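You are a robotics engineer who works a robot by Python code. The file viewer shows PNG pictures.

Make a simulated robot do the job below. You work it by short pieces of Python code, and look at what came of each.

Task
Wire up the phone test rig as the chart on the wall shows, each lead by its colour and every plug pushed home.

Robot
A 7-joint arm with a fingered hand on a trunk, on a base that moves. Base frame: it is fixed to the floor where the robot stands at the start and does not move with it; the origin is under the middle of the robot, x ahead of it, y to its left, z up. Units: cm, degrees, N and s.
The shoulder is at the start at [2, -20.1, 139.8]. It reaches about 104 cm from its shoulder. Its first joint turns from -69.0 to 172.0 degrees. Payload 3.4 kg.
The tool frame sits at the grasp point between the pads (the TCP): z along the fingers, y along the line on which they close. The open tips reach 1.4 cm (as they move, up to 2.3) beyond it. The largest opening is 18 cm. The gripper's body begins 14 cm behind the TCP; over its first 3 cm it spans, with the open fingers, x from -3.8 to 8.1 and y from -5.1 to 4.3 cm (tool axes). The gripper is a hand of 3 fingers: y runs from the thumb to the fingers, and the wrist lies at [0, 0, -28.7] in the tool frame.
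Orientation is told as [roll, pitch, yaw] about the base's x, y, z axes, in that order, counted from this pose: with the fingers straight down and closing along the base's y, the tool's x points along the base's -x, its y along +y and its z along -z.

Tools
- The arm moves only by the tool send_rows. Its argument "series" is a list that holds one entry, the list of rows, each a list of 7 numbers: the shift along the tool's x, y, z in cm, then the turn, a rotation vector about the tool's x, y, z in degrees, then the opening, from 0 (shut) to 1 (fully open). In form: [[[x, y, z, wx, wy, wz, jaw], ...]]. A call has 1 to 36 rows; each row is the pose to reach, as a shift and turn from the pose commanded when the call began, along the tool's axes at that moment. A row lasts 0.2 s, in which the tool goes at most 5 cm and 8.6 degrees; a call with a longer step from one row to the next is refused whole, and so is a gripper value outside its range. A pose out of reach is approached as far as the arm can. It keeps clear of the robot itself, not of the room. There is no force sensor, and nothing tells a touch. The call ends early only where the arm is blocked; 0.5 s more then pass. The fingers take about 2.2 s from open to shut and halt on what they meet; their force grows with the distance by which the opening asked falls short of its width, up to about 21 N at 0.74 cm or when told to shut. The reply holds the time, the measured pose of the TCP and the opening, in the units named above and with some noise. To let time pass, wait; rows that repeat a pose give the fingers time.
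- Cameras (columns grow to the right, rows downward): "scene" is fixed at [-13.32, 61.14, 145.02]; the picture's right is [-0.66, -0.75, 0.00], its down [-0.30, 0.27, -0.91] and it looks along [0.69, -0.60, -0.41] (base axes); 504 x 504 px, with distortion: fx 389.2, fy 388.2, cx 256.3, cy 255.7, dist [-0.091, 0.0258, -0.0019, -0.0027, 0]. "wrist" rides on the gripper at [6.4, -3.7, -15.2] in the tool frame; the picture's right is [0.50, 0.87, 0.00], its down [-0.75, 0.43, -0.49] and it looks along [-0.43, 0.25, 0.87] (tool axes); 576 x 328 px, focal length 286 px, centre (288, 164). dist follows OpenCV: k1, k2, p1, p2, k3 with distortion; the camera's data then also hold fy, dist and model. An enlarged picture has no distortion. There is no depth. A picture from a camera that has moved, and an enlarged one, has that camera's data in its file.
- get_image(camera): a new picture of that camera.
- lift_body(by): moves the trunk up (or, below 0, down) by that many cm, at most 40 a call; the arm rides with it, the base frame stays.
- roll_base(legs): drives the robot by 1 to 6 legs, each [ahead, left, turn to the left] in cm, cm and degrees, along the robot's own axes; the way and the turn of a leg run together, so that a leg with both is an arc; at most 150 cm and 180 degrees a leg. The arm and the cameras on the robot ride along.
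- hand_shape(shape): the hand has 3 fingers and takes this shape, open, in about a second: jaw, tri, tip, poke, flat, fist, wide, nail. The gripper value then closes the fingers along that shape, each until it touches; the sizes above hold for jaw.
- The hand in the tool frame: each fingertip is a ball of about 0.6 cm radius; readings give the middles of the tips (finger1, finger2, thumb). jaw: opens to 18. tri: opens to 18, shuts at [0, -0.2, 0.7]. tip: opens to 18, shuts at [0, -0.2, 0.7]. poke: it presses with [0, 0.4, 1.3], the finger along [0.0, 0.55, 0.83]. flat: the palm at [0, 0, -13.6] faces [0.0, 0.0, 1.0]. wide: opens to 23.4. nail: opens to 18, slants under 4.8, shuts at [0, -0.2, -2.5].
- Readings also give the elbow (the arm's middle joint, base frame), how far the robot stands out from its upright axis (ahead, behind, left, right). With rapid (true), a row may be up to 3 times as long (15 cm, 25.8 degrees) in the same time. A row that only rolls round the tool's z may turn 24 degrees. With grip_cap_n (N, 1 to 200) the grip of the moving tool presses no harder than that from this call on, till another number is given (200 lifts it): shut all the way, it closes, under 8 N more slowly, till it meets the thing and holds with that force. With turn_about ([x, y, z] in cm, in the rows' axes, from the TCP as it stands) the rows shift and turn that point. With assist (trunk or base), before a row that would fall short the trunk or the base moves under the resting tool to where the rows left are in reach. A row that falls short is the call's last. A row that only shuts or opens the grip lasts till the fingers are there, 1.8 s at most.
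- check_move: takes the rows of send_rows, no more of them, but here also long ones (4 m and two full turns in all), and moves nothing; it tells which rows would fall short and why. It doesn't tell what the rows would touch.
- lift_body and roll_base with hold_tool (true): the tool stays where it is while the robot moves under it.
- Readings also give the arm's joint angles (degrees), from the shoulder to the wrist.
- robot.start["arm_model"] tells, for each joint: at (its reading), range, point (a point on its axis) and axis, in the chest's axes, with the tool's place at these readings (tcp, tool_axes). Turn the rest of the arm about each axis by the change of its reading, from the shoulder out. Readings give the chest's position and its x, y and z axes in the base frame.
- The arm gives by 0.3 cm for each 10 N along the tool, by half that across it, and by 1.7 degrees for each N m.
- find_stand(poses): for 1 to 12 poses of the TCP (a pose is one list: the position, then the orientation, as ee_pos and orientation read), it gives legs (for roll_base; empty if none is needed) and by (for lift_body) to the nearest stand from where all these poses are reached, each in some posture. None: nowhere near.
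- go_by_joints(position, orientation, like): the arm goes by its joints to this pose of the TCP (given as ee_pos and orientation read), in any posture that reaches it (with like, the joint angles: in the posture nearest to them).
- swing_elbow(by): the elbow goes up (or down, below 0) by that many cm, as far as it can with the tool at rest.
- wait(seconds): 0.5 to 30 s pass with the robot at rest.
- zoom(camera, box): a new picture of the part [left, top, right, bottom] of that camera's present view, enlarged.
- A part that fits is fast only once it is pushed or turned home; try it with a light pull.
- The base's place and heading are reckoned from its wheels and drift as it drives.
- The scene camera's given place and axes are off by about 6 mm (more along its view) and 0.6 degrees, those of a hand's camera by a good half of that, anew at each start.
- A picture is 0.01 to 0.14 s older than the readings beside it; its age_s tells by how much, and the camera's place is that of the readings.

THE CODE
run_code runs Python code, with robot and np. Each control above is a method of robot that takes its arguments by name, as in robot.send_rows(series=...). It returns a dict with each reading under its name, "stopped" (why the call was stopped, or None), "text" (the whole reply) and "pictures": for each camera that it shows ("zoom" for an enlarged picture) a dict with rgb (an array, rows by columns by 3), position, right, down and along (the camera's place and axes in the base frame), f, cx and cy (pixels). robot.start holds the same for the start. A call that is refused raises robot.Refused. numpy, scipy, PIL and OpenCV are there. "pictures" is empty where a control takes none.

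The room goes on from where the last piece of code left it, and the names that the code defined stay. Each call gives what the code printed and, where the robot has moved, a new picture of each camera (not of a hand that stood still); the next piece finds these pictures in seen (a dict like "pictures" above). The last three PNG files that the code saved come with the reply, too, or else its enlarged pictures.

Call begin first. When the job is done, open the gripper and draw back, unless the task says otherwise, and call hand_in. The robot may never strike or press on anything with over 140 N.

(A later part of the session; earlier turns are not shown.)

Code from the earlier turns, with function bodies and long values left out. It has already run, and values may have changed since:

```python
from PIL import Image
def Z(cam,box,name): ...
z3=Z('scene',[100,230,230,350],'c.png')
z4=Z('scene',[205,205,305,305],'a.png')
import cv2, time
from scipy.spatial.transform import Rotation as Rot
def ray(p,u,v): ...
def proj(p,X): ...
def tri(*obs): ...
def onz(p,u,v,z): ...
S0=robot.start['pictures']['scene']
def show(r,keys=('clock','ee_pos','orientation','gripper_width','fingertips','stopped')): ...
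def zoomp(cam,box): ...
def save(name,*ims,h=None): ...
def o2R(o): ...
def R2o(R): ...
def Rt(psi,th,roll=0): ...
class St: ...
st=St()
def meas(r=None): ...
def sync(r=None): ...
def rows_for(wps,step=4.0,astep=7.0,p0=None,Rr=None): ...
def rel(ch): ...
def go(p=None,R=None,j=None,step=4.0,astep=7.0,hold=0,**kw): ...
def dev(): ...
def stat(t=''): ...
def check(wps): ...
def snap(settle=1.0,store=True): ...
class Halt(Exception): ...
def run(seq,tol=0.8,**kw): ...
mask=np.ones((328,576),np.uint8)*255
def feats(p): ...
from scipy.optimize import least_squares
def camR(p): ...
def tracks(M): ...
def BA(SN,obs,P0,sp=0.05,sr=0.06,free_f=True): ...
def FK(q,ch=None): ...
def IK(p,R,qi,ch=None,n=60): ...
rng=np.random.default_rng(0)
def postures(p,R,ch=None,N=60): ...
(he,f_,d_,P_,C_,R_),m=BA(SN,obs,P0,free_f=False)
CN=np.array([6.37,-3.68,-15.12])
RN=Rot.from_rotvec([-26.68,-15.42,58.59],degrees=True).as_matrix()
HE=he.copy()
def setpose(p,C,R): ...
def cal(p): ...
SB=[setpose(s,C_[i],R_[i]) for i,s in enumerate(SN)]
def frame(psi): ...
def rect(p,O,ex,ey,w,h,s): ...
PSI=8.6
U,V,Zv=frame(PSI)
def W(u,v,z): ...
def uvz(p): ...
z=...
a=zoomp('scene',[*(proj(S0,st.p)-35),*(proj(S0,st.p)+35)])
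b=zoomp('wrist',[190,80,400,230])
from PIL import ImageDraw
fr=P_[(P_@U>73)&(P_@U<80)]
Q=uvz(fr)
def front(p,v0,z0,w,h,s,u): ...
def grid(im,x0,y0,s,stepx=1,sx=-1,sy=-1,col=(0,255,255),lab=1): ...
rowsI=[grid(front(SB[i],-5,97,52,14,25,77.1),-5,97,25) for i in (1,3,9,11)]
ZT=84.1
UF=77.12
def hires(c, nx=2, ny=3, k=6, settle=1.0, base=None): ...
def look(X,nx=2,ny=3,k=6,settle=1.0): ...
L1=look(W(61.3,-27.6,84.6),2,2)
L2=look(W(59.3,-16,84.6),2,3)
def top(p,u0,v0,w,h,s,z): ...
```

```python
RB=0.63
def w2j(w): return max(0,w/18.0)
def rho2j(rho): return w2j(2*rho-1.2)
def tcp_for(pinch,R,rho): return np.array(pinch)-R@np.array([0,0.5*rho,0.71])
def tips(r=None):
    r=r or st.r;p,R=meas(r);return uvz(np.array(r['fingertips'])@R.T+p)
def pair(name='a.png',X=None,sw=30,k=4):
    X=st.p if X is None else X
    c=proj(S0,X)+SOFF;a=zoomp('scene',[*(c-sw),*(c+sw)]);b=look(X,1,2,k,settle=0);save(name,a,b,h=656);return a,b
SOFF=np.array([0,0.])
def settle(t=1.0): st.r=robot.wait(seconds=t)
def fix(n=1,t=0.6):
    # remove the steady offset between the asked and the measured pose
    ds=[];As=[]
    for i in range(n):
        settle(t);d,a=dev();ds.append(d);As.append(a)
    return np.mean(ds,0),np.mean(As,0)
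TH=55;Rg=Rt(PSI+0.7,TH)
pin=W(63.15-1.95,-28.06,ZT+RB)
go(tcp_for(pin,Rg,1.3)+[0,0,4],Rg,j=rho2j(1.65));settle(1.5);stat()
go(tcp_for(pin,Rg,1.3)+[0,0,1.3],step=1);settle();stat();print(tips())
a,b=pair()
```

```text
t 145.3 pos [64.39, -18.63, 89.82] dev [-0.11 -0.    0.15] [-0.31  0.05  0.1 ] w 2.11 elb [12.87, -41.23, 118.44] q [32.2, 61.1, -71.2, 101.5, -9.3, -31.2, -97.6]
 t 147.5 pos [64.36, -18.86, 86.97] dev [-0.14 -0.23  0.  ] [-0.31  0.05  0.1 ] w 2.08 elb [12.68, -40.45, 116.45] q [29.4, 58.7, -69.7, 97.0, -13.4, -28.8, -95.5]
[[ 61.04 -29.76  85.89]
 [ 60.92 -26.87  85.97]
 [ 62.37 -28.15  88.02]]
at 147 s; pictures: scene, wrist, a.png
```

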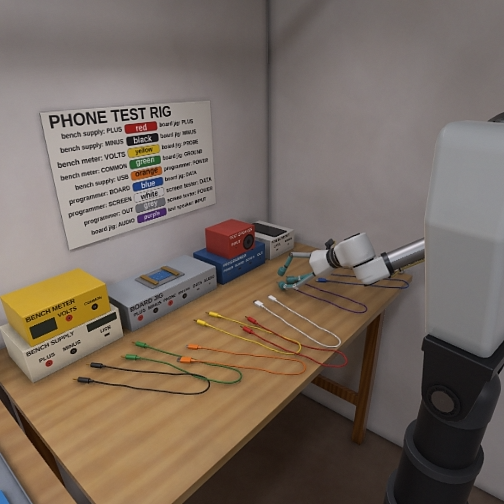

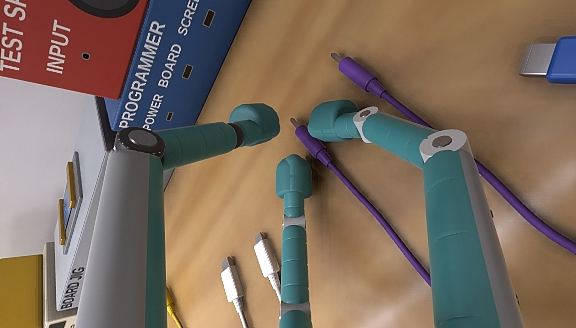

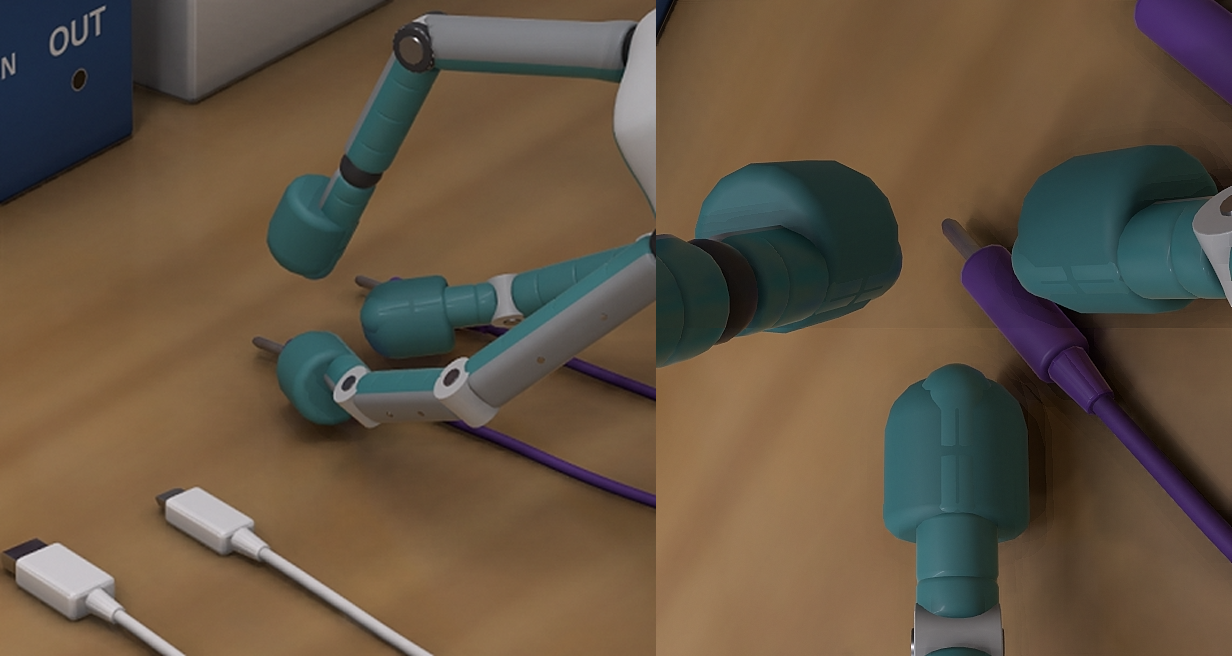

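```python
from scipy.ndimage import map_coordinates, gaussian_filter
from scipy.optimize import minimize
ang=np.linspace(0,2*np.pi,48,endpoint=False)
def rev(prof): return np.vstack([np.c_[np.full(48,x),r*np.cos(ang),r*np.sin(ang)] for x,r in prof])
_sp=np.array([[np.cos(a)*np.cos(b),np.cos(a)*np.sin(b),np.sin(a)] for a in np.radians([0,30,60,90]) for b in np.radians([0,30,60,90])])
def rbox(x0,x1,w,t,r):
    out=[]
    for sx,x in((-1,x0+r),(1,x1-r)):
        for sy in(-1,1):
            for sz in(-1,1): out.append(np.array([x,sy*(w/2-r),sz*(t/2-r)])+r*_sp*[sx,sy,sz])
    return np.vstack(out)
def rectp(prof): return np.array([[x,sy*w/2,sz*t/2] for x,w,t in prof for sy in(-1,1) for sz in(-1,1)])
DIM=dict(jack=dict(R=.5,L=2.65,r=.175,l=1.35,c=.2,rt=.09),banana=dict(R=.7,L=2.7,r=.2,l=1.4,c=.2,rt=.1),barrel=dict(R=.55,L=2.7,r=.275,l=.95,c=.15,rt=.18),
 A=dict(w=1.6,t=.85,L=2.6,pw=1.2,pt=.45,l=1.0,c=.17,d=.08),C=dict(w=1.2,t=.68,L=2.5,pw=.83,pt=.26,l=.68,c=.15,d=.06))
def parts(kind,D=None):
    D=D or DIM[kind];L=D['L']
    if 'R' in D:
        R=D['R'];e=.08
        return [rev([(-L,R-e),(-L+.3*e,R-.3*e),(-L+e,R),(-e,R),(-.3*e,R-.3*e),(0,R-e)]),rev([(0,D['r']),(D['l']-D['c'],D['r']),(D['l'],D['rt'])]),rev([(-L,D.get('s0',.36)),(-L-D.get('sl',1.0),D.get('s1',.27))])]
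    return [rbox(-L,0,D['w'],D['t'],.13),rectp([(0,D['pw'],D['pt']),(D['l']-D['c'],D['pw'],D['pt']),(D['l'],D['pw']-2*D['d'],D['pt']-2*D['d'])]),rev([(-L,D.get('s0',.36)),(-L-D.get('sl',1.0),D.get('s1',.27))])]
def contour(p,PS,t,R,ds=4):
    H=[]
    for Pn in PS:
        uv=proj(p,Pn@R.T+t).astype(np.float32);ix=cv2.convexHull(uv,returnPoints=False)[:,0];H.append((ix,uv))
    out=[]
    for k,(ix,uv) in enumerate(H):
        h=uv[ix];cen=h.mean(0);e=np.roll(h,-1,0)-h;ln=np.linalg.norm(e,axis=1);cs=np.r_[0,np.cumsum(ln)]
        for s in np.arange(ds/2,cs[-1],ds):
            i=np.searchsorted(cs,s)-1;a=(s-cs[i])/ln[i];q=h[i]+a*e[i];n=np.array([e[i,1],-e[i,0]])/ln[i]
            if n@(q-cen)<0:n=-n
            if any(cv2.pointPolygonTest(H[m][1][H[m][0]],(float(q[0]),float(q[1])),True)>-2.0 for m in range(len(H)) if m!=k): continue
            out.append((k,ix[i],ix[(i+1)%len(ix)],a,n[0],n[1]))
    return np.array(out)
def cpts(PS,cs):
    off=np.r_[0,np.cumsum([len(x) for x in PS])];A=np.vstack(PS);o=off[cs[:,0].astype(int)]
    return A[o+cs[:,1].astype(int)]*(1-cs[:,3:4])+A[o+cs[:,2].astype(int)]*cs[:,3:4]
def prep(p):
    if 'lab' not in p:
        im=p['rgb'];lab=cv2.cvtColor(im.astype(np.float32)/255,cv2.COLOR_RGB2Lab);lab[...,0]*=0.8
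        p['lab']=cv2.GaussianBlur(lab,(0,0),0.9)
        f=cv2.GaussianBlur(im,(0,0),1.2).astype(float);r,g,b=f[...,0],f[...,1],f[...,2]
        teal=((g>r*1.25+3)&(b>r*1.2+3)&(b<g*1.25)&(b>g*0.8)).astype(np.uint8)
        teal=cv2.morphologyEx(teal,cv2.MORPH_OPEN,np.ones((5,5),np.uint8));teal=cv2.morphologyEx(teal,cv2.MORPH_CLOSE,np.ones((9,9),np.uint8))
        p['occ']=cv2.distanceTransform(1-teal,cv2.DIST_L2,3)
    return p
def edges(p,uv,n,w):
    s=np.arange(-w-1,w+1.01,0.5);Q=uv[:,None]+s[None,:,None]*n[:,None]-.5
    Pf=np.stack([map_coordinates(p['lab'][...,c],[Q[...,1],Q[...,0]],order=1,mode='nearest') for c in range(3)],-1)
    G=np.linalg.norm(Pf[:,4:]-Pf[:,:-4],axis=2);s=s[2:-2]
    Gw=np.sqrt(G)*np.exp(-.5*(s/(w*1.0))**2)
    pk=np.zeros_like(G,bool);pk[:,1:-1]=(G[:,1:-1]>=G[:,:-2])&(G[:,1:-1]>=G[:,2:])
    i=np.clip((Gw*pk).argmax(1),1,len(s)-2);k=np.arange(len(i));a,b,c=G[k,i-1],G[k,i],G[k,i+1]
    d=s[i]+.25*np.clip((a-c)/(a-2*b+c-1e-9),-2,2)
    H,Wd=p['occ'].shape;ins=(uv[:,0]>3)&(uv[:,0]<Wd-3)&(uv[:,1]>3)&(uv[:,1]<H-3)
    oc=map_coordinates(p['occ'],[uv[:,1],uv[:,0]],order=0,mode='nearest')
    return d,pk[k,i]&ins&(oc>w*.6+3)&(b>1.5),b
def fit(ps,kind,t,R,sig=(1,1,1,5,15,15),free=(),ws=(16,12,8,5,3,3),extra=None,use=(0,1,2),D=None):
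    # t: centre of the body's front face, R: plug axes (x along the pin); sig: priors on shift (plug axes) and turn
    D=dict(D or DIM[kind]);ps=[prep(p) for p in ps];t0=np.array(t,float);Ra=R.copy();sig=np.array(sig,float)
    x=np.r_[np.zeros(6),[D.get(k,dict(s0=.36,s1=.27,sl=1.).get(k)) for k in free]];xi=x.copy()
    def un(x):
        d=dict(D);d.update(zip(free,x[6:]));return t0+Ra@x[:3],Ra@Rot.from_rotvec(x[3:6],degrees=True).as_matrix(),d
    for w in ws:
        t,R,d=un(x);PS=parts(kind,d);OB=[]
        for p in ps:
            cs=contour(p,PS,t,R,p.get('ds',4));cs=cs[np.isin(cs[:,0],use)];uv=proj(p,cpts(PS,cs)@R.T+t);n=cs[:,4:6]
            e,ok,g=edges(p,uv,n,max(2,w*p.get('ws',1)));OB.append((p,cs[ok],(uv+e[:,None]*n)[ok],np.where(cs[ok,0]==1,1.5,1)*p.get('wt',1)))
        def res(x):
            t,R,d=un(x);PS_=parts(kind,d) if free else PS;o=[]
            for p,cs,q,wt in OB:
                e=((proj(p,cpts(PS_,cs)@R.T+t)-q)*cs[:,4:6]).sum(1);c=max(.7,w/4)
                o.append(wt*np.sign(e)*c*np.sqrt(np.log1p((e/c)**2))/2.5)
            o+=[x[:6]/sig,(x[6:]-xi[6:])/.2]
            if extra: o.append(extra(t,R))
            return np.concatenate(o)
        o=least_squares(res,x,diff_step=None,x_scale=np.r_[.05,.05,.05,1,1,1,[.05]*len(free)],max_nfev=25);x=o.x
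    t,R,d=un(x);PS=parts(kind,d)
    es=[((proj(p,cpts(PS,cs)@R.T+t)-q)*cs[:,4:6]).sum(1) for p,cs,q,wt in OB]
    cov=np.linalg.pinv(o.jac.T@o.jac)
    return dict(t=t,R=R,D=d,kind=kind,n=[len(e) for e in es],inl=[round(float((np.abs(e)<1).mean()),2) if len(e) else 0 for e in es],sd=np.sqrt(np.diag(cov))[:6])
def draw(p,Fs,balls=None,pts=(),crop=None,up=1):
    im=p['rgb'].copy()
    if up!=1: im=cv2.resize(im,None,fx=up,fy=up,interpolation=cv2.INTER_CUBIC)
    for Ff in (Fs if isinstance(Fs,list) else [Fs]):
        PS=parts(Ff['kind'],Ff.get('D'));cs=contour(p,PS,Ff['t'],Ff['R'],5/up)
        for q in proj(p,cpts(PS,cs)@Ff['R'].T+Ff['t'])*up: cv2.circle(im,(int(q[0]),int(q[1])),1,(0,255,0) if Ff['kind']!='x' else (255,0,0),-1)
    if balls is not None:
        for b in balls:
            c=b-p['position'];e1=np.cross(c,[0,0,1]);e1/=np.linalg.norm(e1);e2=np.cross(c,e1);e2/=np.linalg.norm(e2)
            for q in proj(p,b+0.6*(np.outer(np.cos(ang),e1)+np.outer(np.sin(ang),e2)))*up: cv2.circle(im,(int(q[0]),int(q[1])),1,(255,255,0),-1)
    for X in pts:
        q=proj(p,X)*up;cv2.drawMarker(im,(int(q[0]),int(q[1])),(255,0,255),cv2.MARKER_CROSS,11,1)
    if crop is not None:
        c=proj(p,crop[0])*up;h=crop[1];x0=int(np.clip(c[0]-h,0,max(0,im.shape[1]-2*h)));y0=int(np.clip(c[1]-h,0,max(0,im.shape[0]-2*h)));im=im[y0:y0+2*h,x0:x0+2*h]
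    return im
def Rp(head,pitch=0,roll=0): return Rot.from_euler('xyz',[roll,-pitch,PSI+head],degrees=True).as_matrix()
def desc(Ff):
    e=Rot.from_matrix(Ff['R']).as_euler('xyz',degrees=True)
    return f"sh {uvz(Ff['t'])} head {e[2]-PSI:.1f} pitch {-e[1]:.1f} roll {e[0]:.1f} n {Ff['n']} inl {Ff['inl']} sd {Ff['sd']}"
Fj=fit([L1],'jack',W(63.15,-28.04,84.6),Rp(.7),sig=(1,1,.005,.01,.1,10),free=('R','L','r','l','c','rt','s0','s1','sl'));print(desc(Fj),Fj['D'])
FA=fit([L2],'A',W(61.2,-14.1,84.52),Rp(-11),sig=(1,1,.005,.1,.1,10),free=('w','t','L','pw','pt','l','c','d','s0','s1','sl'));print(desc(FA),FA['D'])
FC=fit([L2],'C',W(60.2,-19.2,84.45),Rp(-10),sig=(1,1,.005,.1,.1,10),free=('w','t','L','pw','pt','l','c','d','s0','s1','sl'));print(desc(FC),FC['D'])
L3=look(st.p,2,3)
F3=fit([L3],'jack',Fj['t'],Fj['R'],sig=(1,1,.005,.01,.1,10),D=Fj['D'],ws=(24,16,12,8,5,3));print(desc(F3))
nom=np.array([[.866*1.68,.84,.71],[-.866*1.68,.84,.71],[0,-1.68,.71]])
save('a.png',draw(L1,Fj,crop=(Fj['t'],220)),draw(L2,FA,crop=(FA['t'],220)),draw(L2,FC,crop=(FC['t'],220)))
Rc=camR(L3)@Rot.from_rotvec(HE[3:],degrees=True).as_matrix().T;tR=Rc@RN.T;tp=L3['position']-Rc@HE[:3]-tR@CN
save('b.png',draw(L3,F3,balls=nom@tR.T+tp,crop=(tp,380)));print(st.r['fingertips'],st.j*18)
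```

```text
sh [ 63.09 -28.05  84.6 ] head 0.1 pitch 0.0 roll -0.0 n [206] inl [0.99] sd [0.01 0.   0.   0.01 0.1  0.1 ] {'R': np.float64(0.49537122412311685), 'L': np.float64(2.6055834338698256), 'r': np.float64(0.16862110507935357), 'l': np.float64(1.3263120110065663), 'c': np.float64(0.15928705277573715), 'rt': np.float64(0.10356577416494606), 's0': np.float64(0.35902753197935106), 's1': np.float64(0.26064991348861966), 'sl': np.float64(0.9476928020250067)}
sh [ 61.19 -14.13  84.52] head -11.2 pitch -0.0 roll 0.0 n [209] inl [0.95] sd [0.02 0.   0.   0.1  0.1  0.14] {'w': np.float64(1.5506850648084125), 't': np.float64(0.8598901297157496), 'L': np.float64(2.543345401785896), 'pw': np.float64(1.2262254887767587), 'pt': np.float64(0.3774009365816802), 'l': np.float64(0.9214479987295641), 'c': np.float64(0.20109513091013606), 'd': np.float64(0.07825073344570146), 's0': np.float64(0.35782069107910713), 's1': np.float64(0.2568384734412252), 'sl': np.float64(0.9999814693816769)}
sh [ 60.2  -19.18  84.45] head -10.9 pitch -0.0 roll 0.0 n [211] inl [0.89] sd [0.02 0.   0.   0.1  0.1  0.13] {'w': np.float64(1.3006737410998501), 't': np.float64(0.6090720289977165), 'L': np.float64(2.533493108857275), 'pw': np.float64(0.7407152200657408), 'pt': np.float64(0.24628912836677622), 'l': np.float64(0.6714333431228594), 'c': np.float64(0.12684625728714244), 'd': np.float64(0.03576761030594989), 's0': np.float64(0.35906743279531045), 's1': np.float64(0.2568566461613046), 'sl': np.float64(1.0108558784164432)}
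sh [ 63.05 -28.15  84.6 ] head 0.0 pitch -0.0 roll -0.0 n [167] inl [0.92] sd [0.01 0.   0.   0.01 0.1  0.1 ]
[[1.49, 0.77, 0.79], [-1.41, 0.74, 0.67], [-0.09, -1.75, 0.67]] 2.0999999999999996
at 148 s; pictures: scene, wrist, a.png, b.png
```

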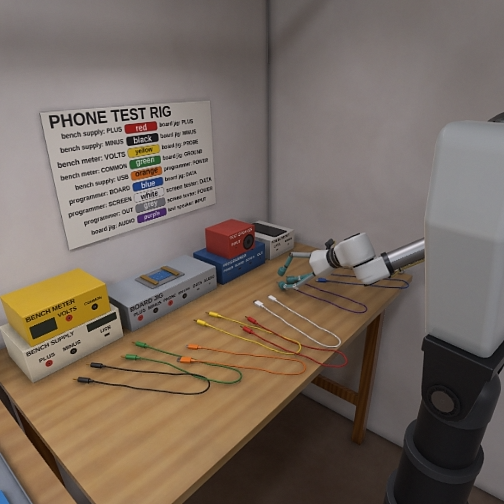

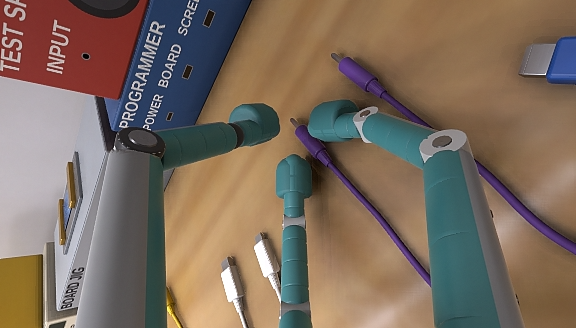

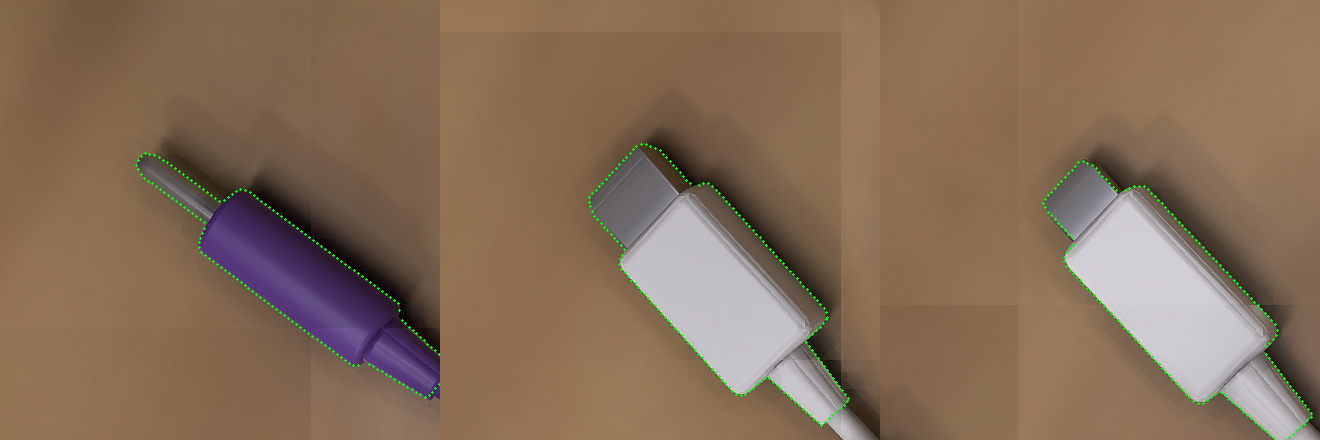

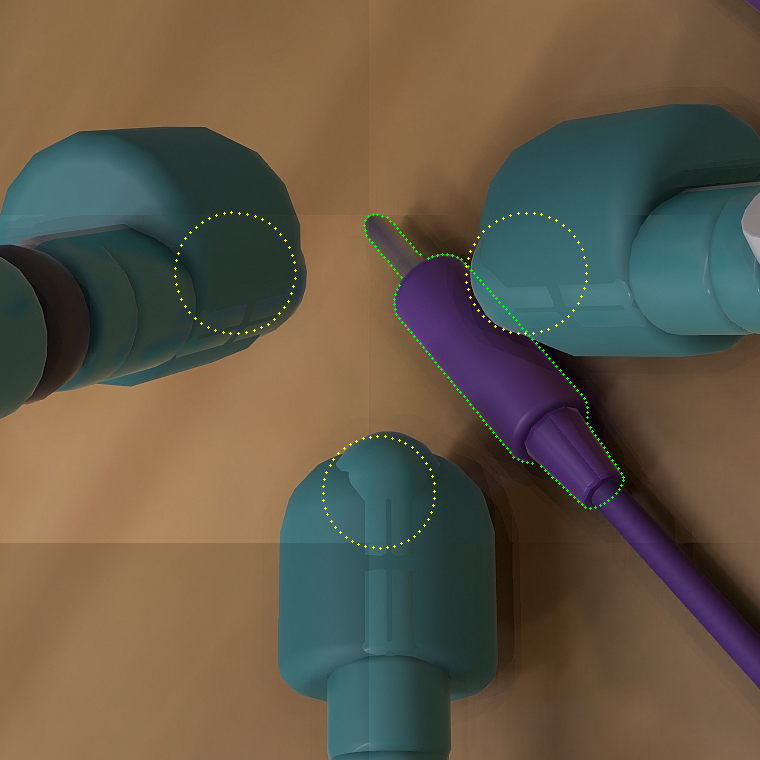

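```python
HE[0]-=0.065;HE[1]+=0.01
DIM['jack']=dict(R=.497,L=2.61,r=.17,l=1.33,c=.16,rt=.10,s0=.36,s1=.26,sl=.97)
def toolof(p):
    Rc=camR(p)@Rot.from_rotvec(HE[3:],degrees=True).as_matrix().T;tR=Rc@RN.T
    return p['position']-Rc@HE[:3]-tR@CN,tR
def hires(c,nx=2,ny=3,k=6,settle=1.0,base=None):
    if base is None: base=snap(settle,store=False)
    w=576/k;h=328/k
    x0=float(np.clip(c[0]-nx*w/2,0,576-nx*w));y0=float(np.clip(c[1]-ny*h/2,0,328-ny*h))
    T=[[zoomp('wrist',[x0+i*w,y0+j*h,min(576,x0+(i+1)*w),min(328,y0+(j+1)*h)]) for i in range(nx)] for j in range(ny)]
    t=T[0][0];f,cx,cy=t['f'],t['cx'],t['cy'];rowsI=[]
    for j,row in enumerate(T):
        rr=[]
        for i,t in enumerate(row):
            s=t['f']/f;Mx=np.array([[s,0,(i*576+.5-cx)*s+t['cx']-.5],[0,s,(j*328+.5-cy)*s+t['cy']-.5]])
            im=cv2.warpAffine(t['rgb'],Mx,(576,328),flags=cv2.INTER_LINEAR|cv2.WARP_INVERSE_MAP,borderMode=cv2.BORDER_REPLICATE).astype(float)
            ref=base['rgb'][int(y0+j*h):int(y0+(j+1)*h),int(x0+i*w):int(x0+(i+1)*w)].mean((0,1))
            rr.append(np.clip(im*ref/im.mean((0,1)),0,255).astype(np.uint8))
        rowsI.append(np.hstack(rr))
    p=dict(base);p['rgb']=np.vstack(rowsI);p['f'],p['cx'],p['cy']=f,cx,cy;p['base']=base
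    return cal(p)
def goto_est(p,tp_des,R_des=None,**kw):
    # move so that the tool pose, as estimated in picture p, becomes the wanted one
    tp,tR=toolof(p)
    Rn=p['cR'] if R_des is None else R_des@tR.T@p['cR']
    return go(p['cp']+(np.array(tp_des)-tp),Rn,**kw)
L3=look(st.p,2,2)
F3=fit([L3],'jack',F3['t'],F3['R'],sig=(1,1,.005,.01,.1,10));print(desc(F3))
Rg=Rt(PSI,TH)
pin=F3['t']-1.95*F3['R'][:,0];pin[2]=ZT+RB
tg=tcp_for(pin,Rg,1.3)
goto_est(L3,tg+[0,0,0.15],Rg,step=.5);settle();stat();print(tips(),uvz(pin))
go(st.p-[0,0,.2],j=w2j(1.55),step=.5,hold=2);settle();stat();print(tips())
go(j=w2j(0.65),hold=2);settle();stat();print(tips(),st.r['fingertips'])
L4=look(st.p,2,2)
F4=fit([L4],'jack',F3['t'],F3['R']);print(desc(F4))
save('a.png',draw(L4,F4))
```

```text
sh [ 63.12 -28.08  84.6 ] head 0.0 pitch -0.0 roll -0.0 n [167] inl [0.94] sd [0.01 0.   0.   0.01 0.1  0.1 ]
 t 151.5 pos [64.48, -18.56, 85.78] dev [-0.15 -0.04 -0.01] [-0.08 -0.2   0.28] w 2.08 elb [12.9, -39.69, 115.74] q [27.8, 57.0, -68.4, 94.9, -15.7, -28.1, -93.9]
[[ 61.2  -29.48  84.69]
 [ 61.1  -26.58  84.8 ]
 [ 62.53 -27.9   86.84]] [ 61.17 -28.08  84.73]
 t 154.0 pos [64.56, -18.47, 85.7] dev [-0.07  0.05  0.11] [-0.08 -0.2   0.28] w 1.65 elb [12.74, -39.65, 115.48] q [27.8, 56.7, -68.3, 94.5, -15.8, -27.9, -93.9]
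[[ 61.22 -29.22  84.65]
 [ 61.15 -26.65  84.76]
 [ 62.43 -27.94  86.44]]
 t 156.8 pos [64.54, -18.5, 85.68] dev [-0.09  0.02  0.09] [-0.08 -0.2   0.28] w 0.51 elb [12.74, -39.65, 115.48] q [27.8, 56.7, -68.3, 94.5, -15.9, -28.0, -93.9]
[[ 61.39 -28.96  84.69]
 [ 61.3  -27.09  84.78]
 [ 62.18 -27.97  86.05]] [[1.02, 0.62, 0.84], [-0.85, 0.6, 0.72], [0.03, -0.95, 0.72]]
sh [ 62.1  -28.62  85.84] head -0.1 pitch -0.9 roll 0.2 n [81] inl [0.63] sd [0.11 0.06 0.12 4.92 1.09 0.56]
at 158 s; pictures: scene, wrist, a.png
```

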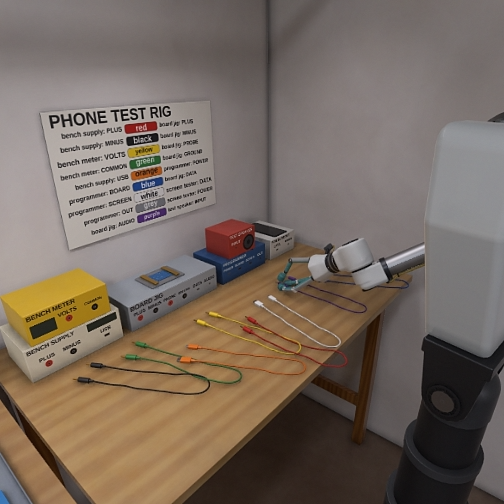

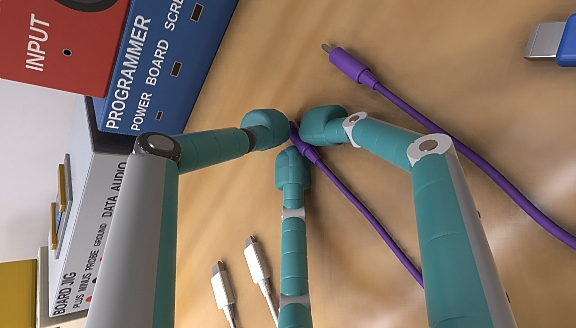

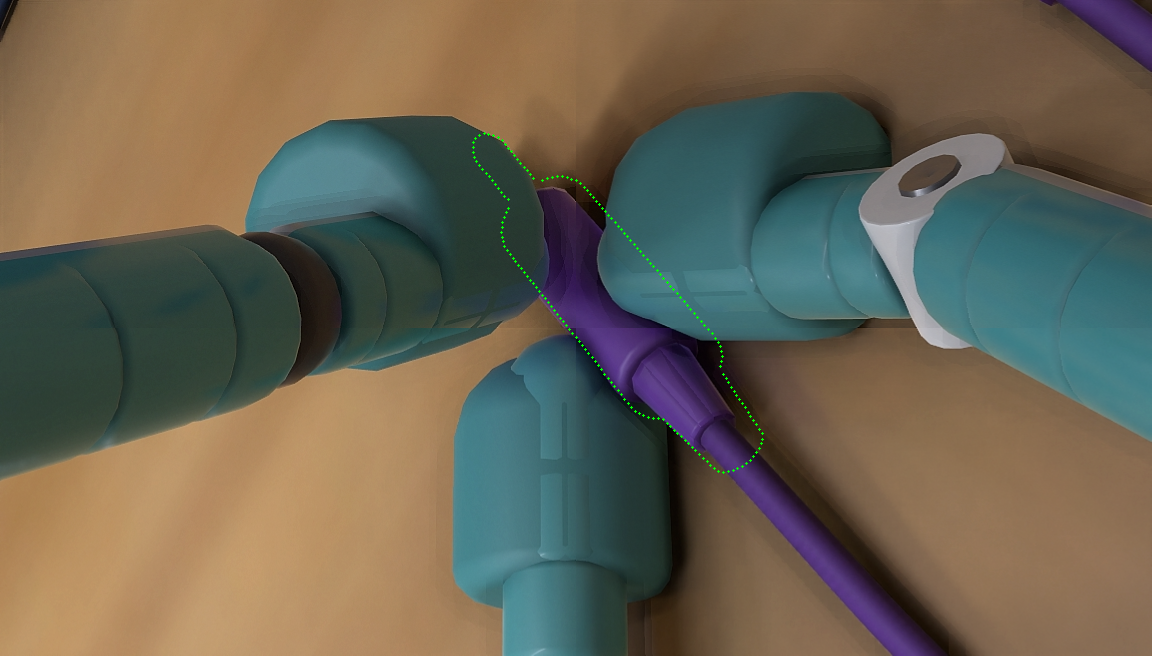

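```python
go(st.p+[0,0,3],step=.6);settle();stat();print(tips(),st.r['fingertips'])
L5=look(st.p,2,2)
c=proj(S0,st.p);a=zoomp('scene',[*(c-25),*(c+25)])
save('a.png',a,L5['rgb'][:,250:950],h=656)
```

```text
t 160.8 pos [64.5, -18.63, 88.57] dev [-0.13 -0.11 -0.02] [-0.08 -0.2   0.28] w 0.54 elb [12.88, -40.62, 117.26] q [30.7, 59.6, -70.1, 99.3, -11.6, -30.4, -95.9]
[[ 61.26 -28.98  87.71]
 [ 61.34 -27.18  87.79]
 [ 62.12 -28.09  88.94]] [[0.92, 0.55, 0.71], [-0.88, 0.44, 0.74], [0.03, -0.95, 0.72]]
at 162 s; pictures: scene, wrist, a.png
```

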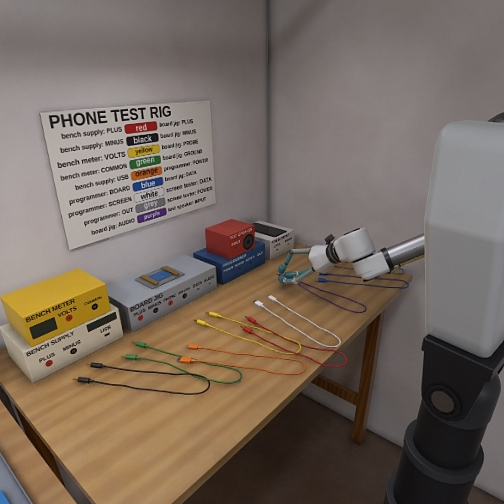

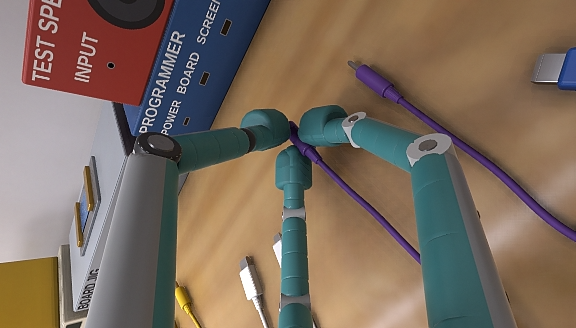

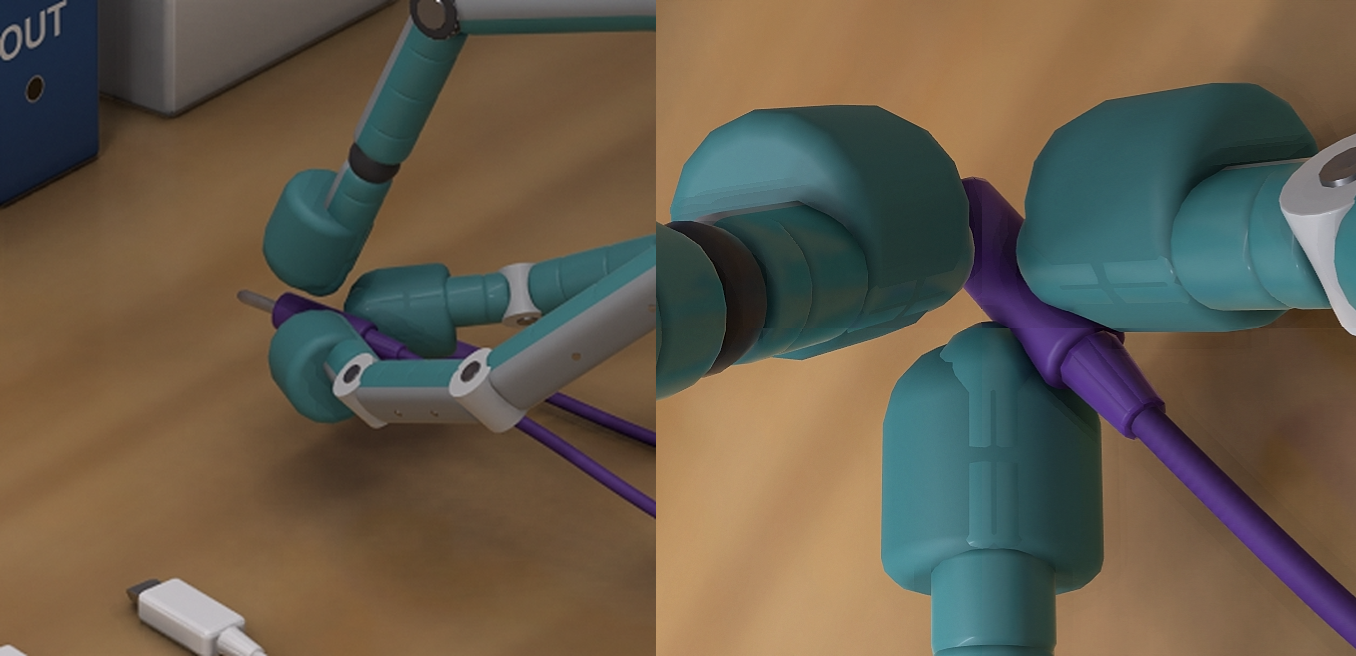

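```python
RS=30;RV0=55.;RZ0=101.;RW=113;RH=18
def fingermask(p):
    im=cv2.GaussianBlur(p['rgb'],(0,0),1).astype(float);r,g,b=im[...,0],im[...,1],im[...,2]
    teal=((g>r*1.25+3)&(b>r*1.2+3)&(b<g*1.25)&(b>g*0.8)).astype(np.uint8)
    return cv2.dilate(cv2.morphologyEx(teal,cv2.MORPH_OPEN,np.ones((3,3),np.uint8)),np.ones((5,5),np.uint8))
def makeref(views,masks):
    A=[];Wt=[]
    xs,ys=np.meshgrid((np.arange(RW*RS)+.5)/RS,(np.arange(RH*RS)+.5)/RS);X=W(UF,RV0,RZ0)-xs[...,None]*V-ys[...,None]*Zv
    for p,m in zip(views,masks):
        im=front(p,RV0,RZ0,RW,RH,RS,UF).astype(np.float32)
        q=dict(p);q['rgb']=m;mm=front(q,RV0,RZ0,RW,RH,RS,UF)>250
        mm=cv2.erode(mm.astype(np.uint8),np.ones((7,7),np.uint8))>0
        d=X-p['position'];n=np.linalg.norm(d,axis=2);res=p['f']*(d@U)/n/(d@p['along']).clip(1)
        A.append(im);Wt.append((mm*np.minimum(res,30)**4).astype(np.float32))
    A=np.array(A);Wt=np.array(Wt);Wt=np.array([cv2.GaussianBlur(cv2.erode(w,np.ones((15,15),np.uint8)),(0,0),3)*(w>0) for w in Wt])
    return ((A*Wt[...,None]).sum(0)/(Wt.sum(0)[...,None]+1e-6)).astype(np.uint8),Wt.sum(0)>1
REF,REFOK=makeref(SB,[mask]*len(SB))
FACES=[(19.6,-13.1,91.7,84.4),(-16.1,-37.5,91.7,84.4),(-19.5,-32,99.5,92.3),(-41,-55.5,91.7,84.4)]
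def hp(im):
    g=im.astype(np.float32)@np.array([.1,.8,.1],np.float32);g=np.log(g+25);return cv2.GaussianBlur(g,(0,0),1.5)
def mkpatches():
    global PATCH,REFG
    REFG=hp(REF);gx=cv2.Sobel(REFG,cv2.CV_32F,1,0);gy=cv2.Sobel(REFG,cv2.CV_32F,0,1);PATCH=[];h=24
    for va,vb,za,zb in FACES:
        for v in np.arange(va-.8,vb+.79,-.8):
            for z in np.arange(za-.8,zb+.79,-.8):
                x=int((RV0-v)*RS);y=int((RZ0-z)*RS);sl=np.s_[y-h:y+h,x-h:x+h]
                if not REFOK[sl].all(): continue
                a,b=gx[sl].ravel(),gy[sl].ravel();ev=np.linalg.eigvalsh([[a@a,a@b],[a@b,b@b]])[0]/len(a)
                if ev>0.004: PATCH.append((x,y))
mkpatches();print(len(PATCH))
def match(p,rad=.5,thr=.8):
    h=24;s=int(rad*RS);out=[];H,Wd=p['rgb'].shape[:2]
    for x,y in PATCH:
        X=W(UF,RV0-x/RS,RZ0-y/RS)
        if (X-p['position'])@p['along']<3: continue
        c=proj(p,[X+a*V+b*Zv for a in(-.8,.8) for b in(-.8,.8)])
        if c.min()<1 or c[:,0].max()>Wd-1 or c[:,1].max()>H-1: continue
        n=2*(h+s)/RS+1e-6;im=hp(front(p,RV0-(x-h-s)/RS,RZ0-(y-h-s)/RS,n,n,RS,UF))
        m=cv2.matchTemplate(im,REFG[y-h:y+h,x-h:x+h],cv2.TM_CCOEFF_NORMED);_,mx,_,(i,j)=cv2.minMaxLoc(m)
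        if mx<thr or not(0<i<2*s and 0<j<2*s): continue
        di=.5*(m[j,i-1]-m[j,i+1])/(m[j,i-1]-2*mx+m[j,i+1]);dj=.5*(m[j-1,i]-m[j+1,i])/(m[j-1,i]-2*mx+m[j+1,i])
        Y=X-V*(i+di-s)/RS-Zv*(j+dj-s)/RS
        out.append((*X,*((proj(p,Y)-[p['cx'],p['cy']])/p['f'])))
    return np.array(out).reshape(-1,5)
def pnp(Ms,C0,Rc0,sp,sr,s=0.0005):
    def res(x,s):
        q=(Ms[:,:3]-C0-x[:3])@(Rc0@Rot.from_rotvec(x[3:],degrees=True).as_matrix());e=(q[:,:2]/q[:,2:]-Ms[:,3:])/s
        e=e*np.sqrt(np.log1p((e**2).sum(1,keepdims=True))/((e**2).sum(1,keepdims=True)+1e-12))
        return np.r_[e.ravel()*.6*(s0/s)**-.5,x[:3]/sp,x[3:]/sr]
    x=np.zeros(6);s0=s
    for k in (12,4,1): o=least_squares(res,x,args=(s0*k,));x=o.x
    R=Rc0@Rot.from_rotvec(x[3:],degrees=True).as_matrix();q=(Ms[:,:3]-C0-x[:3])@R;e=np.linalg.norm(q[:,:2]/q[:,2:]-Ms[:,3:],axis=1)
    return C0+x[:3],R,x,e
def locate(p,rads=(.5,.25),sp=.2,sr=.05,quiet=False):
    C0=p['position'];R0_=camR(p);q=p
    for rad in rads:
        Ms=match(q,rad)
        if len(Ms)<5: print('locate: too few',len(Ms));return p
        C,R,x,e=pnp(Ms,C0,R0_,sp,sr);q=setpose(p,C,R)
    if not quiet: print('loc n',len(Ms),'inl',(e<.001).sum(),'med px',round(np.median(e)*286,2),'shift',uvz(x[:3]),'rot',x[3:])
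    return q
t0=time.time();b5=locate(cal(L5['base']));print(time.time()-t0)
# scene camera
SZ=[z3,z4,zoomp('scene',[190,230,274,314]),zoomp('scene',[225,215,309,299])]
C,R=S0['position'],camR(S0)
for rad in (2.0,.6,.3):
    Ms=np.vstack([match(setpose(z,C,R),rad,.75) for z in SZ]);C,R,x,e=pnp(Ms,S0['position'],camR(S0),.7,.6,s=0.0002);print(len(Ms),x,np.median(e)*2335,(e<.0005).sum())
SC=(C,R)
Image.fromarray(grid(REF[:,30*RS:].copy(),RV0-30,RZ0,RS)[:,::1]).resize((1660,360)).save('a.png')
```

```text
458
loc n 148 inl 126 med px 0.13 shift [-0.03  0.01 -0.08] rot [-0.04 -0.05 -0.  ]
1.9337854385375977
965 [-0.19 -0.89 -0.25 -0.32 -0.64  0.55] 0.2866074253560967 932
971 [-0.24 -0.9  -0.28 -0.3  -0.66  0.57] 0.237081727346909 950
970 [-0.23 -0.9  -0.28 -0.3  -0.66  0.57] 0.23719875928352085 948
at 162 s; pictures: a.png
```

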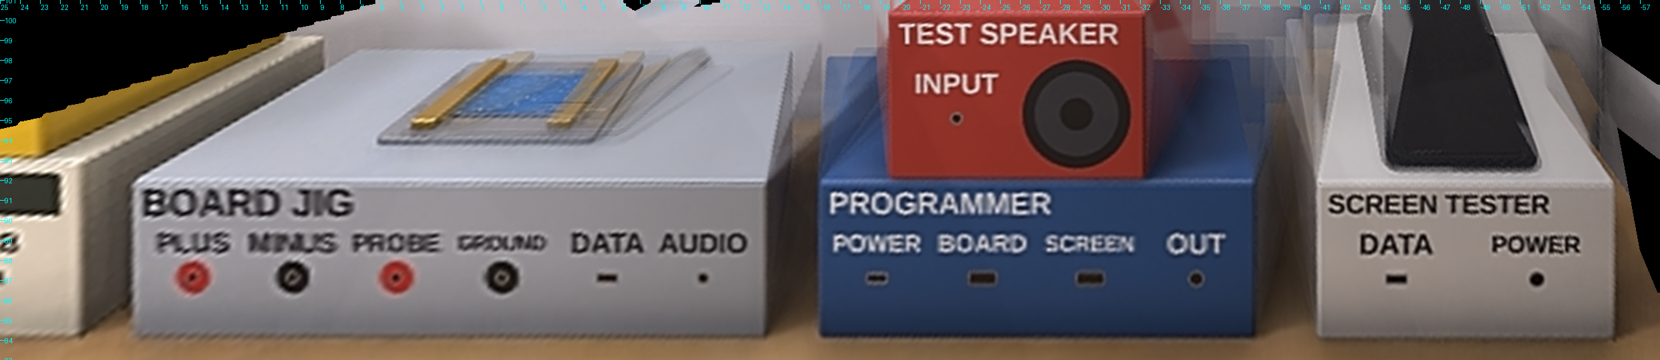

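```python
def symc(v,z,hw=.5,hh=.5):
    xs,ys=np.meshgrid(np.arange(-hw*RS,hw*RS+.1),np.arange(-hh*RS,hh*RS+.1))
    def f(c):
        a=map_coordinates(REFG,[c[1]+ys-.5,c[0]+xs-.5],order=1);return -np.corrcoef(a.ravel(),a[::-1,::-1].ravel())[0,1]
    c0=np.array([(RV0-v)*RS,(RZ0-z)*RS]);o=minimize(f,c0,method='Nelder-Mead',options=dict(initial_simplex=[c0,c0+[2,0],c0+[0,2]]))
    return RV0-o.x[0]/RS,RZ0-o.x[1]/RS,-o.fun
SOCK={}
for nm,(v,z,hw) in dict(jPLUS=(15.35,87.1,.6),jMINUS=(10.35,87.1,.6),jPROBE=(5.2,87.1,.6),jGROUND=(-.1,87.1,.6),jDATA=(-5.35,87.1,.8),jAUDIO=(-10.15,87.1,.5),pPOWER=(-18.85,87.1,.8),pBOARD=(-24.15,87.1,1),pSCREEN=(-29.5,87.1,1),pOUT=(-34.8,87.1,.6),sDATA=(-44.8,87.1,.8),sPOWER=(-51.85,87.1,.6),INPUT=(-22.8,95.1,.5)).items():
    a=symc(v,z,hw,.55);SOCK[nm]=W(UF,a[0],a[1]);print(nm,np.round(a,3).tolist())
def scene(X,hw=20):
    c=proj(setpose(S0,*SC),X);hw=max(hw,42);z=zoomp('scene',[*(c-hw),*(c+hw)]);z=setpose(z,*SC);z['ds']=2;z['ws']=.35;return z
def relocated(L):
    b=locate(cal(L['base']));return setpose(L,b['position'],camR(b))
L5=relocated(L5);Z5=scene(st.p)
tp,tR=toolof(L5)
F5=fit([L5,Z5],'jack',W(63.3,-28.08,87.7),Rp(0),sig=(.3,.2,.2,1,6,6));print(desc(F5))
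F5w=fit([L5],'jack',F5['t'],F5['R'],sig=(.3,.2,.2,1,6,6),ws=(4,3));print(desc(F5w))
save('a.png',draw(Z5,F5,crop=(F5['t'],250),up=3),draw(L5,F5,crop=(F5['t'],300)))
```

```text
jPLUS [15.371, 87.138, 0.839]
jMINUS [10.367, 87.129, 0.952]
jPROBE [5.194, 87.113, 0.889]
jGROUND [-0.096, 87.113, 0.973]
jDATA [-5.365, 87.098, 0.997]
jAUDIO [-10.154, 87.091, 0.995]
pPOWER [-18.846, 87.088, 0.974]
pBOARD [-24.132, 87.079, 0.983]
pSCREEN [-29.52, 87.067, 0.98]
pOUT [-34.814, 87.055, 0.99]
sDATA [-44.827, 87.034, 0.997]
sPOWER [-51.85, 87.02, 0.998]
INPUT [-22.828, 95.077, 0.987]
loc n 148 inl 126 med px 0.13 shift [-0.03  0.01 -0.08] rot [-0.04 -0.05 -0.  ]
sh [ 63.24 -28.03  87.5 ] head 3.9 pitch -3.3 roll 0.1 n [74, 18] inl [0.49, 1.0] sd [0.06 0.02 0.03 1.   1.07 0.49]
sh [ 63.31 -27.99  87.39] head 4.0 pitch -3.7 roll 0.2 n [70] inl [0.73] sd [0.12 0.04 0.1  1.   1.24 0.54]
at 162 s; pictures: a.png
```

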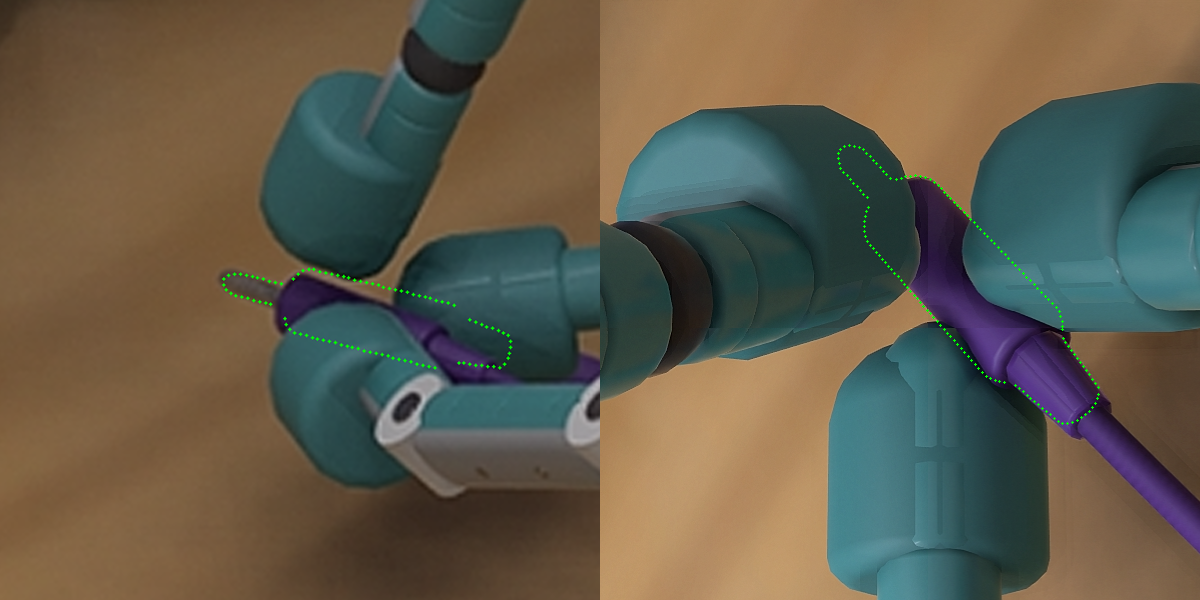

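```python
go(st.p-[0,0,2.9],step=.6);go(j=w2j(2.1),hold=2);go(st.p+[0,0,7],step=1.5)
RZ=Rot.from_rotvec([0,0,120],degrees=True).as_matrix()
def Rh(head,th,roll=0): return Rt(PSI+head,th,roll)@RZ
EC=np.array([-.866,.5,0])
def tcp_for(pinch,R,rho): return np.array(pinch)-R@(-0.5*rho*EC+[0,0,0.71])
TH=48
go(W(61,-28,93),Rh(0,TH),astep=7);settle();stat()
go(W(61.5,-28,88.5));settle();stat()
b=snap(0,False);bl=locate(cal(b))
c=proj(setpose(S0,*SC),st.p-st.R[:,2]*8);a=zoomp('scene',[*(c-50),*(c+50)])
L6=relocated(look(W(62,-28,84.6),2,2,settle=0));F6=fit([L6],'jack',W(63.3,-28.1,84.6),Rp(0),sig=(1,1,.005,.01,.1,10),ws=(24,16,12,8,5,3));print(desc(F6))
save('a.png',a,draw(L6,F6),h=656)
```

```text
t 171.8 pos [64.42, -18.58, 93.1] dev [-0.08 -0.02  0.1 ] [-0.14 -0.31  0.23] w 1.95 elb [10.36, -37.5, 111.09] q [15.8, 49.7, -37.0, 110.2, 18.9, -50.2, -19.0]
 t 173.8 pos [64.87, -18.38, 88.53] dev [-0.13  0.11  0.03] [-0.14 -0.31  0.23] w 1.95 elb [10.18, -35.62, 109.12] q [14.6, 46.4, -38.0, 104.0, 15.7, -45.3, -19.7]
loc n 219 inl 195 med px 0.12 shift [-0.02 -0.05 -0.11] rot [-0.01  0.02  0.18]
loc n 219 inl 195 med px 0.12 shift [-0.02 -0.05 -0.11] rot [-0.01  0.02  0.18]
sh [ 63.14 -27.86  84.6 ] head 0.9 pitch 0.0 roll -0.0 n [68] inl [0.54] sd [0.03 0.01 0.   0.01 0.1  0.31]
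at 174 s; pictures: scene, wrist, a.png
```

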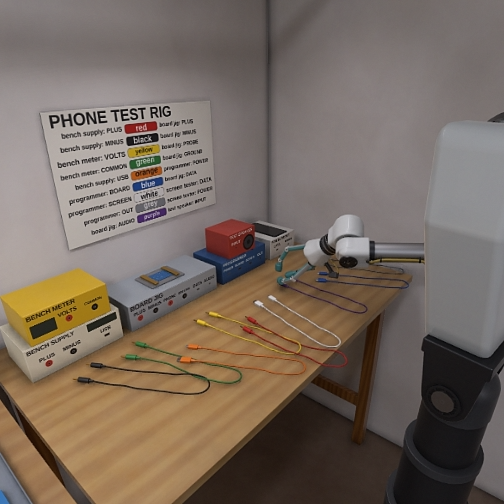

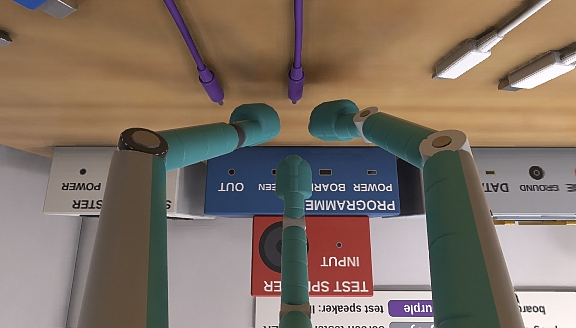

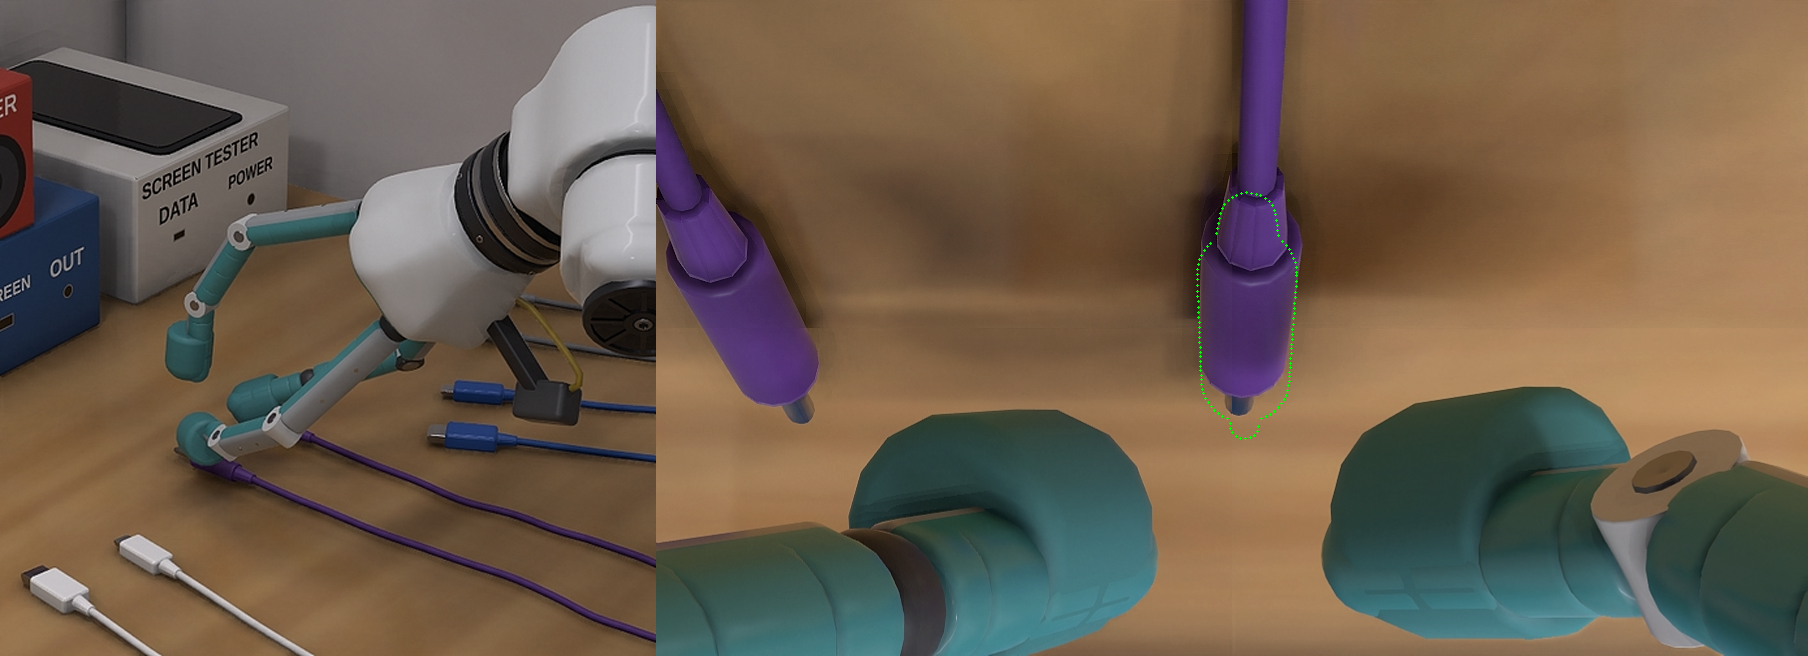

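```python
def fgmap(p,col):
    f=cv2.GaussianBlur(p['rgb'],(0,0),.8).astype(float)+2;r,g,b=f[...,0],f[...,1],f[...,2]
    neutral=(b>r*.8)&(b<r*1.3)&(g>r*.82)&(g<r*1.17)
    m=dict(purple=(b>g*1.35)&(r>g*1.05),blue=(b>r*1.5)&(b>g*1.27),red=(r>g*2.1)&(b>g*.6),yellow=(g>b*2.3)&(g>r*.72),orange=(r>b*3.3)&(g<r*.62)&(g>b*1.4)&(r>50),green=(g>r*1.35)&(g>b*1.27),white=neutral&(g>50),grey=neutral&(g>25),black=neutral&(g<75))[col]
    return m.astype(np.float32)
def coarse(ps,kind,col,t,R,sig,N=500,its=9):
    sig=np.array(sig,float);mu=np.zeros(6);C=np.diag(sig**2);PS=parts(kind);t0=np.array(t,float)
    for p in ps:
        prep(p);m=fgmap(p,col)*2-1;p['fg']=cv2.GaussianBlur(np.where((p['occ']<1)&(m<0),0,m).astype(np.float32),(0,0),1)
    for it in range(its):
        X=rng.multivariate_normal(mu,C,N);X[0]=mu;T_=t0+X[:,:3]@R.T;RR=R@Rot.from_rotvec(X[:,3:],degrees=True).as_matrix();sc=-.003*((X/sig)**2).sum(1)
        for p in ps:
            cs=contour(p,PS,T_[0],RR[0],p.get('ds',4)*1.5);P3=cpts(PS,cs);uv=proj(p,np.einsum('nij,kj->nki',RR,P3)+T_[:,None])-.5;n=cs[:,4:6];body=cs[:,0]!=1
            sx=p['f']/((T_[0]-p['position'])@p['along'])/100
            def smp(im,d): 
                q=(uv+n*d).astype(np.float32);return cv2.remap(im,q[...,0],q[...,1],cv2.INTER_LINEAR)
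            s=0
            for d in ((3,8,18) if it<its-3 else (2,5,10)):
                d=max(1,d*sx);fi=smp(p['fg'],-d);fo=smp(p['fg'],d);s=s+(np.where(body,fi,0)-np.maximum(fo,0)*2).mean(1)/3
            d=max(1,2.5*sx);s=s+.5*np.minimum(np.linalg.norm(smp(p['lab'],d)-smp(p['lab'],-d),axis=2)/12,1).mean(1)
            sc=sc+s
        E=X[np.argsort(-sc)[:N//12]];mu=E.mean(0);C=.75*np.cov(E.T)*1.3+.25*C+np.diag((sig*.01)**2)
    return t0+R@mu[:3],R@Rot.from_rotvec(mu[3:],degrees=True).as_matrix()
def fit2(ps,kind,col,t,R,sig,ws=(5,3,3),**kw):
    t1,R1=coarse(ps,kind,col,t,R,sig);t0=np.array(t,float);sig=np.array(sig,float)
    pri=lambda a,B:np.r_[R.T@(a-t0),Rot.from_matrix(R.T@B).as_rotvec(degrees=True)]/sig
    return fit(ps,kind,t1,R1,sig=(9,9,9,90,90,90),ws=ws,extra=pri,**kw)
def fl(im): return np.ascontiguousarray((im['rgb'] if isinstance(im,dict) else im)[::-1,::-1])
t0=time.time()
F6=fit2([L6],'jack','purple',W(63.3,-28.1,84.6),Rp(0),sig=(.7,.5,.005,.01,.1,6));print(desc(F6),time.time()-t0)
F5=fit2([L5,Z5],'jack','purple',W(63.3,-28.08,87.7),Rp(0),sig=(.3,.2,.2,1,6,6));print(desc(F5))
F5w=fit2([L5],'jack','purple',W(63.3,-28.08,87.7),Rp(0),sig=(.3,.2,.2,1,6,6));print(desc(F5w))
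save('a.png',draw(Z5,F5,crop=(F5['t'],200),up=3),draw(L5,F5,crop=(F5['t']-U,200)),fl(draw(L6,F6,crop=(F6['t']-U,200))))
```

```text
sh [ 62.46 -27.91  84.6 ] head -0.5 pitch -0.0 roll -0.0 n [124] inl [0.6] sd [0.02 0.   0.   0.01 0.09 0.14] 0.8825588226318359
sh [ 63.33 -28.    87.41] head 0.7 pitch 2.7 roll 0.0 n [75, 26] inl [0.92, 1.0] sd [0.04 0.01 0.02 1.   0.99 0.46]
sh [ 63.31 -28.01  87.43] head 0.8 pitch 2.6 roll 0.0 n [75] inl [0.92] sd [0.09 0.05 0.11 1.   1.43 0.68]
at 174 s; pictures: a.png
```

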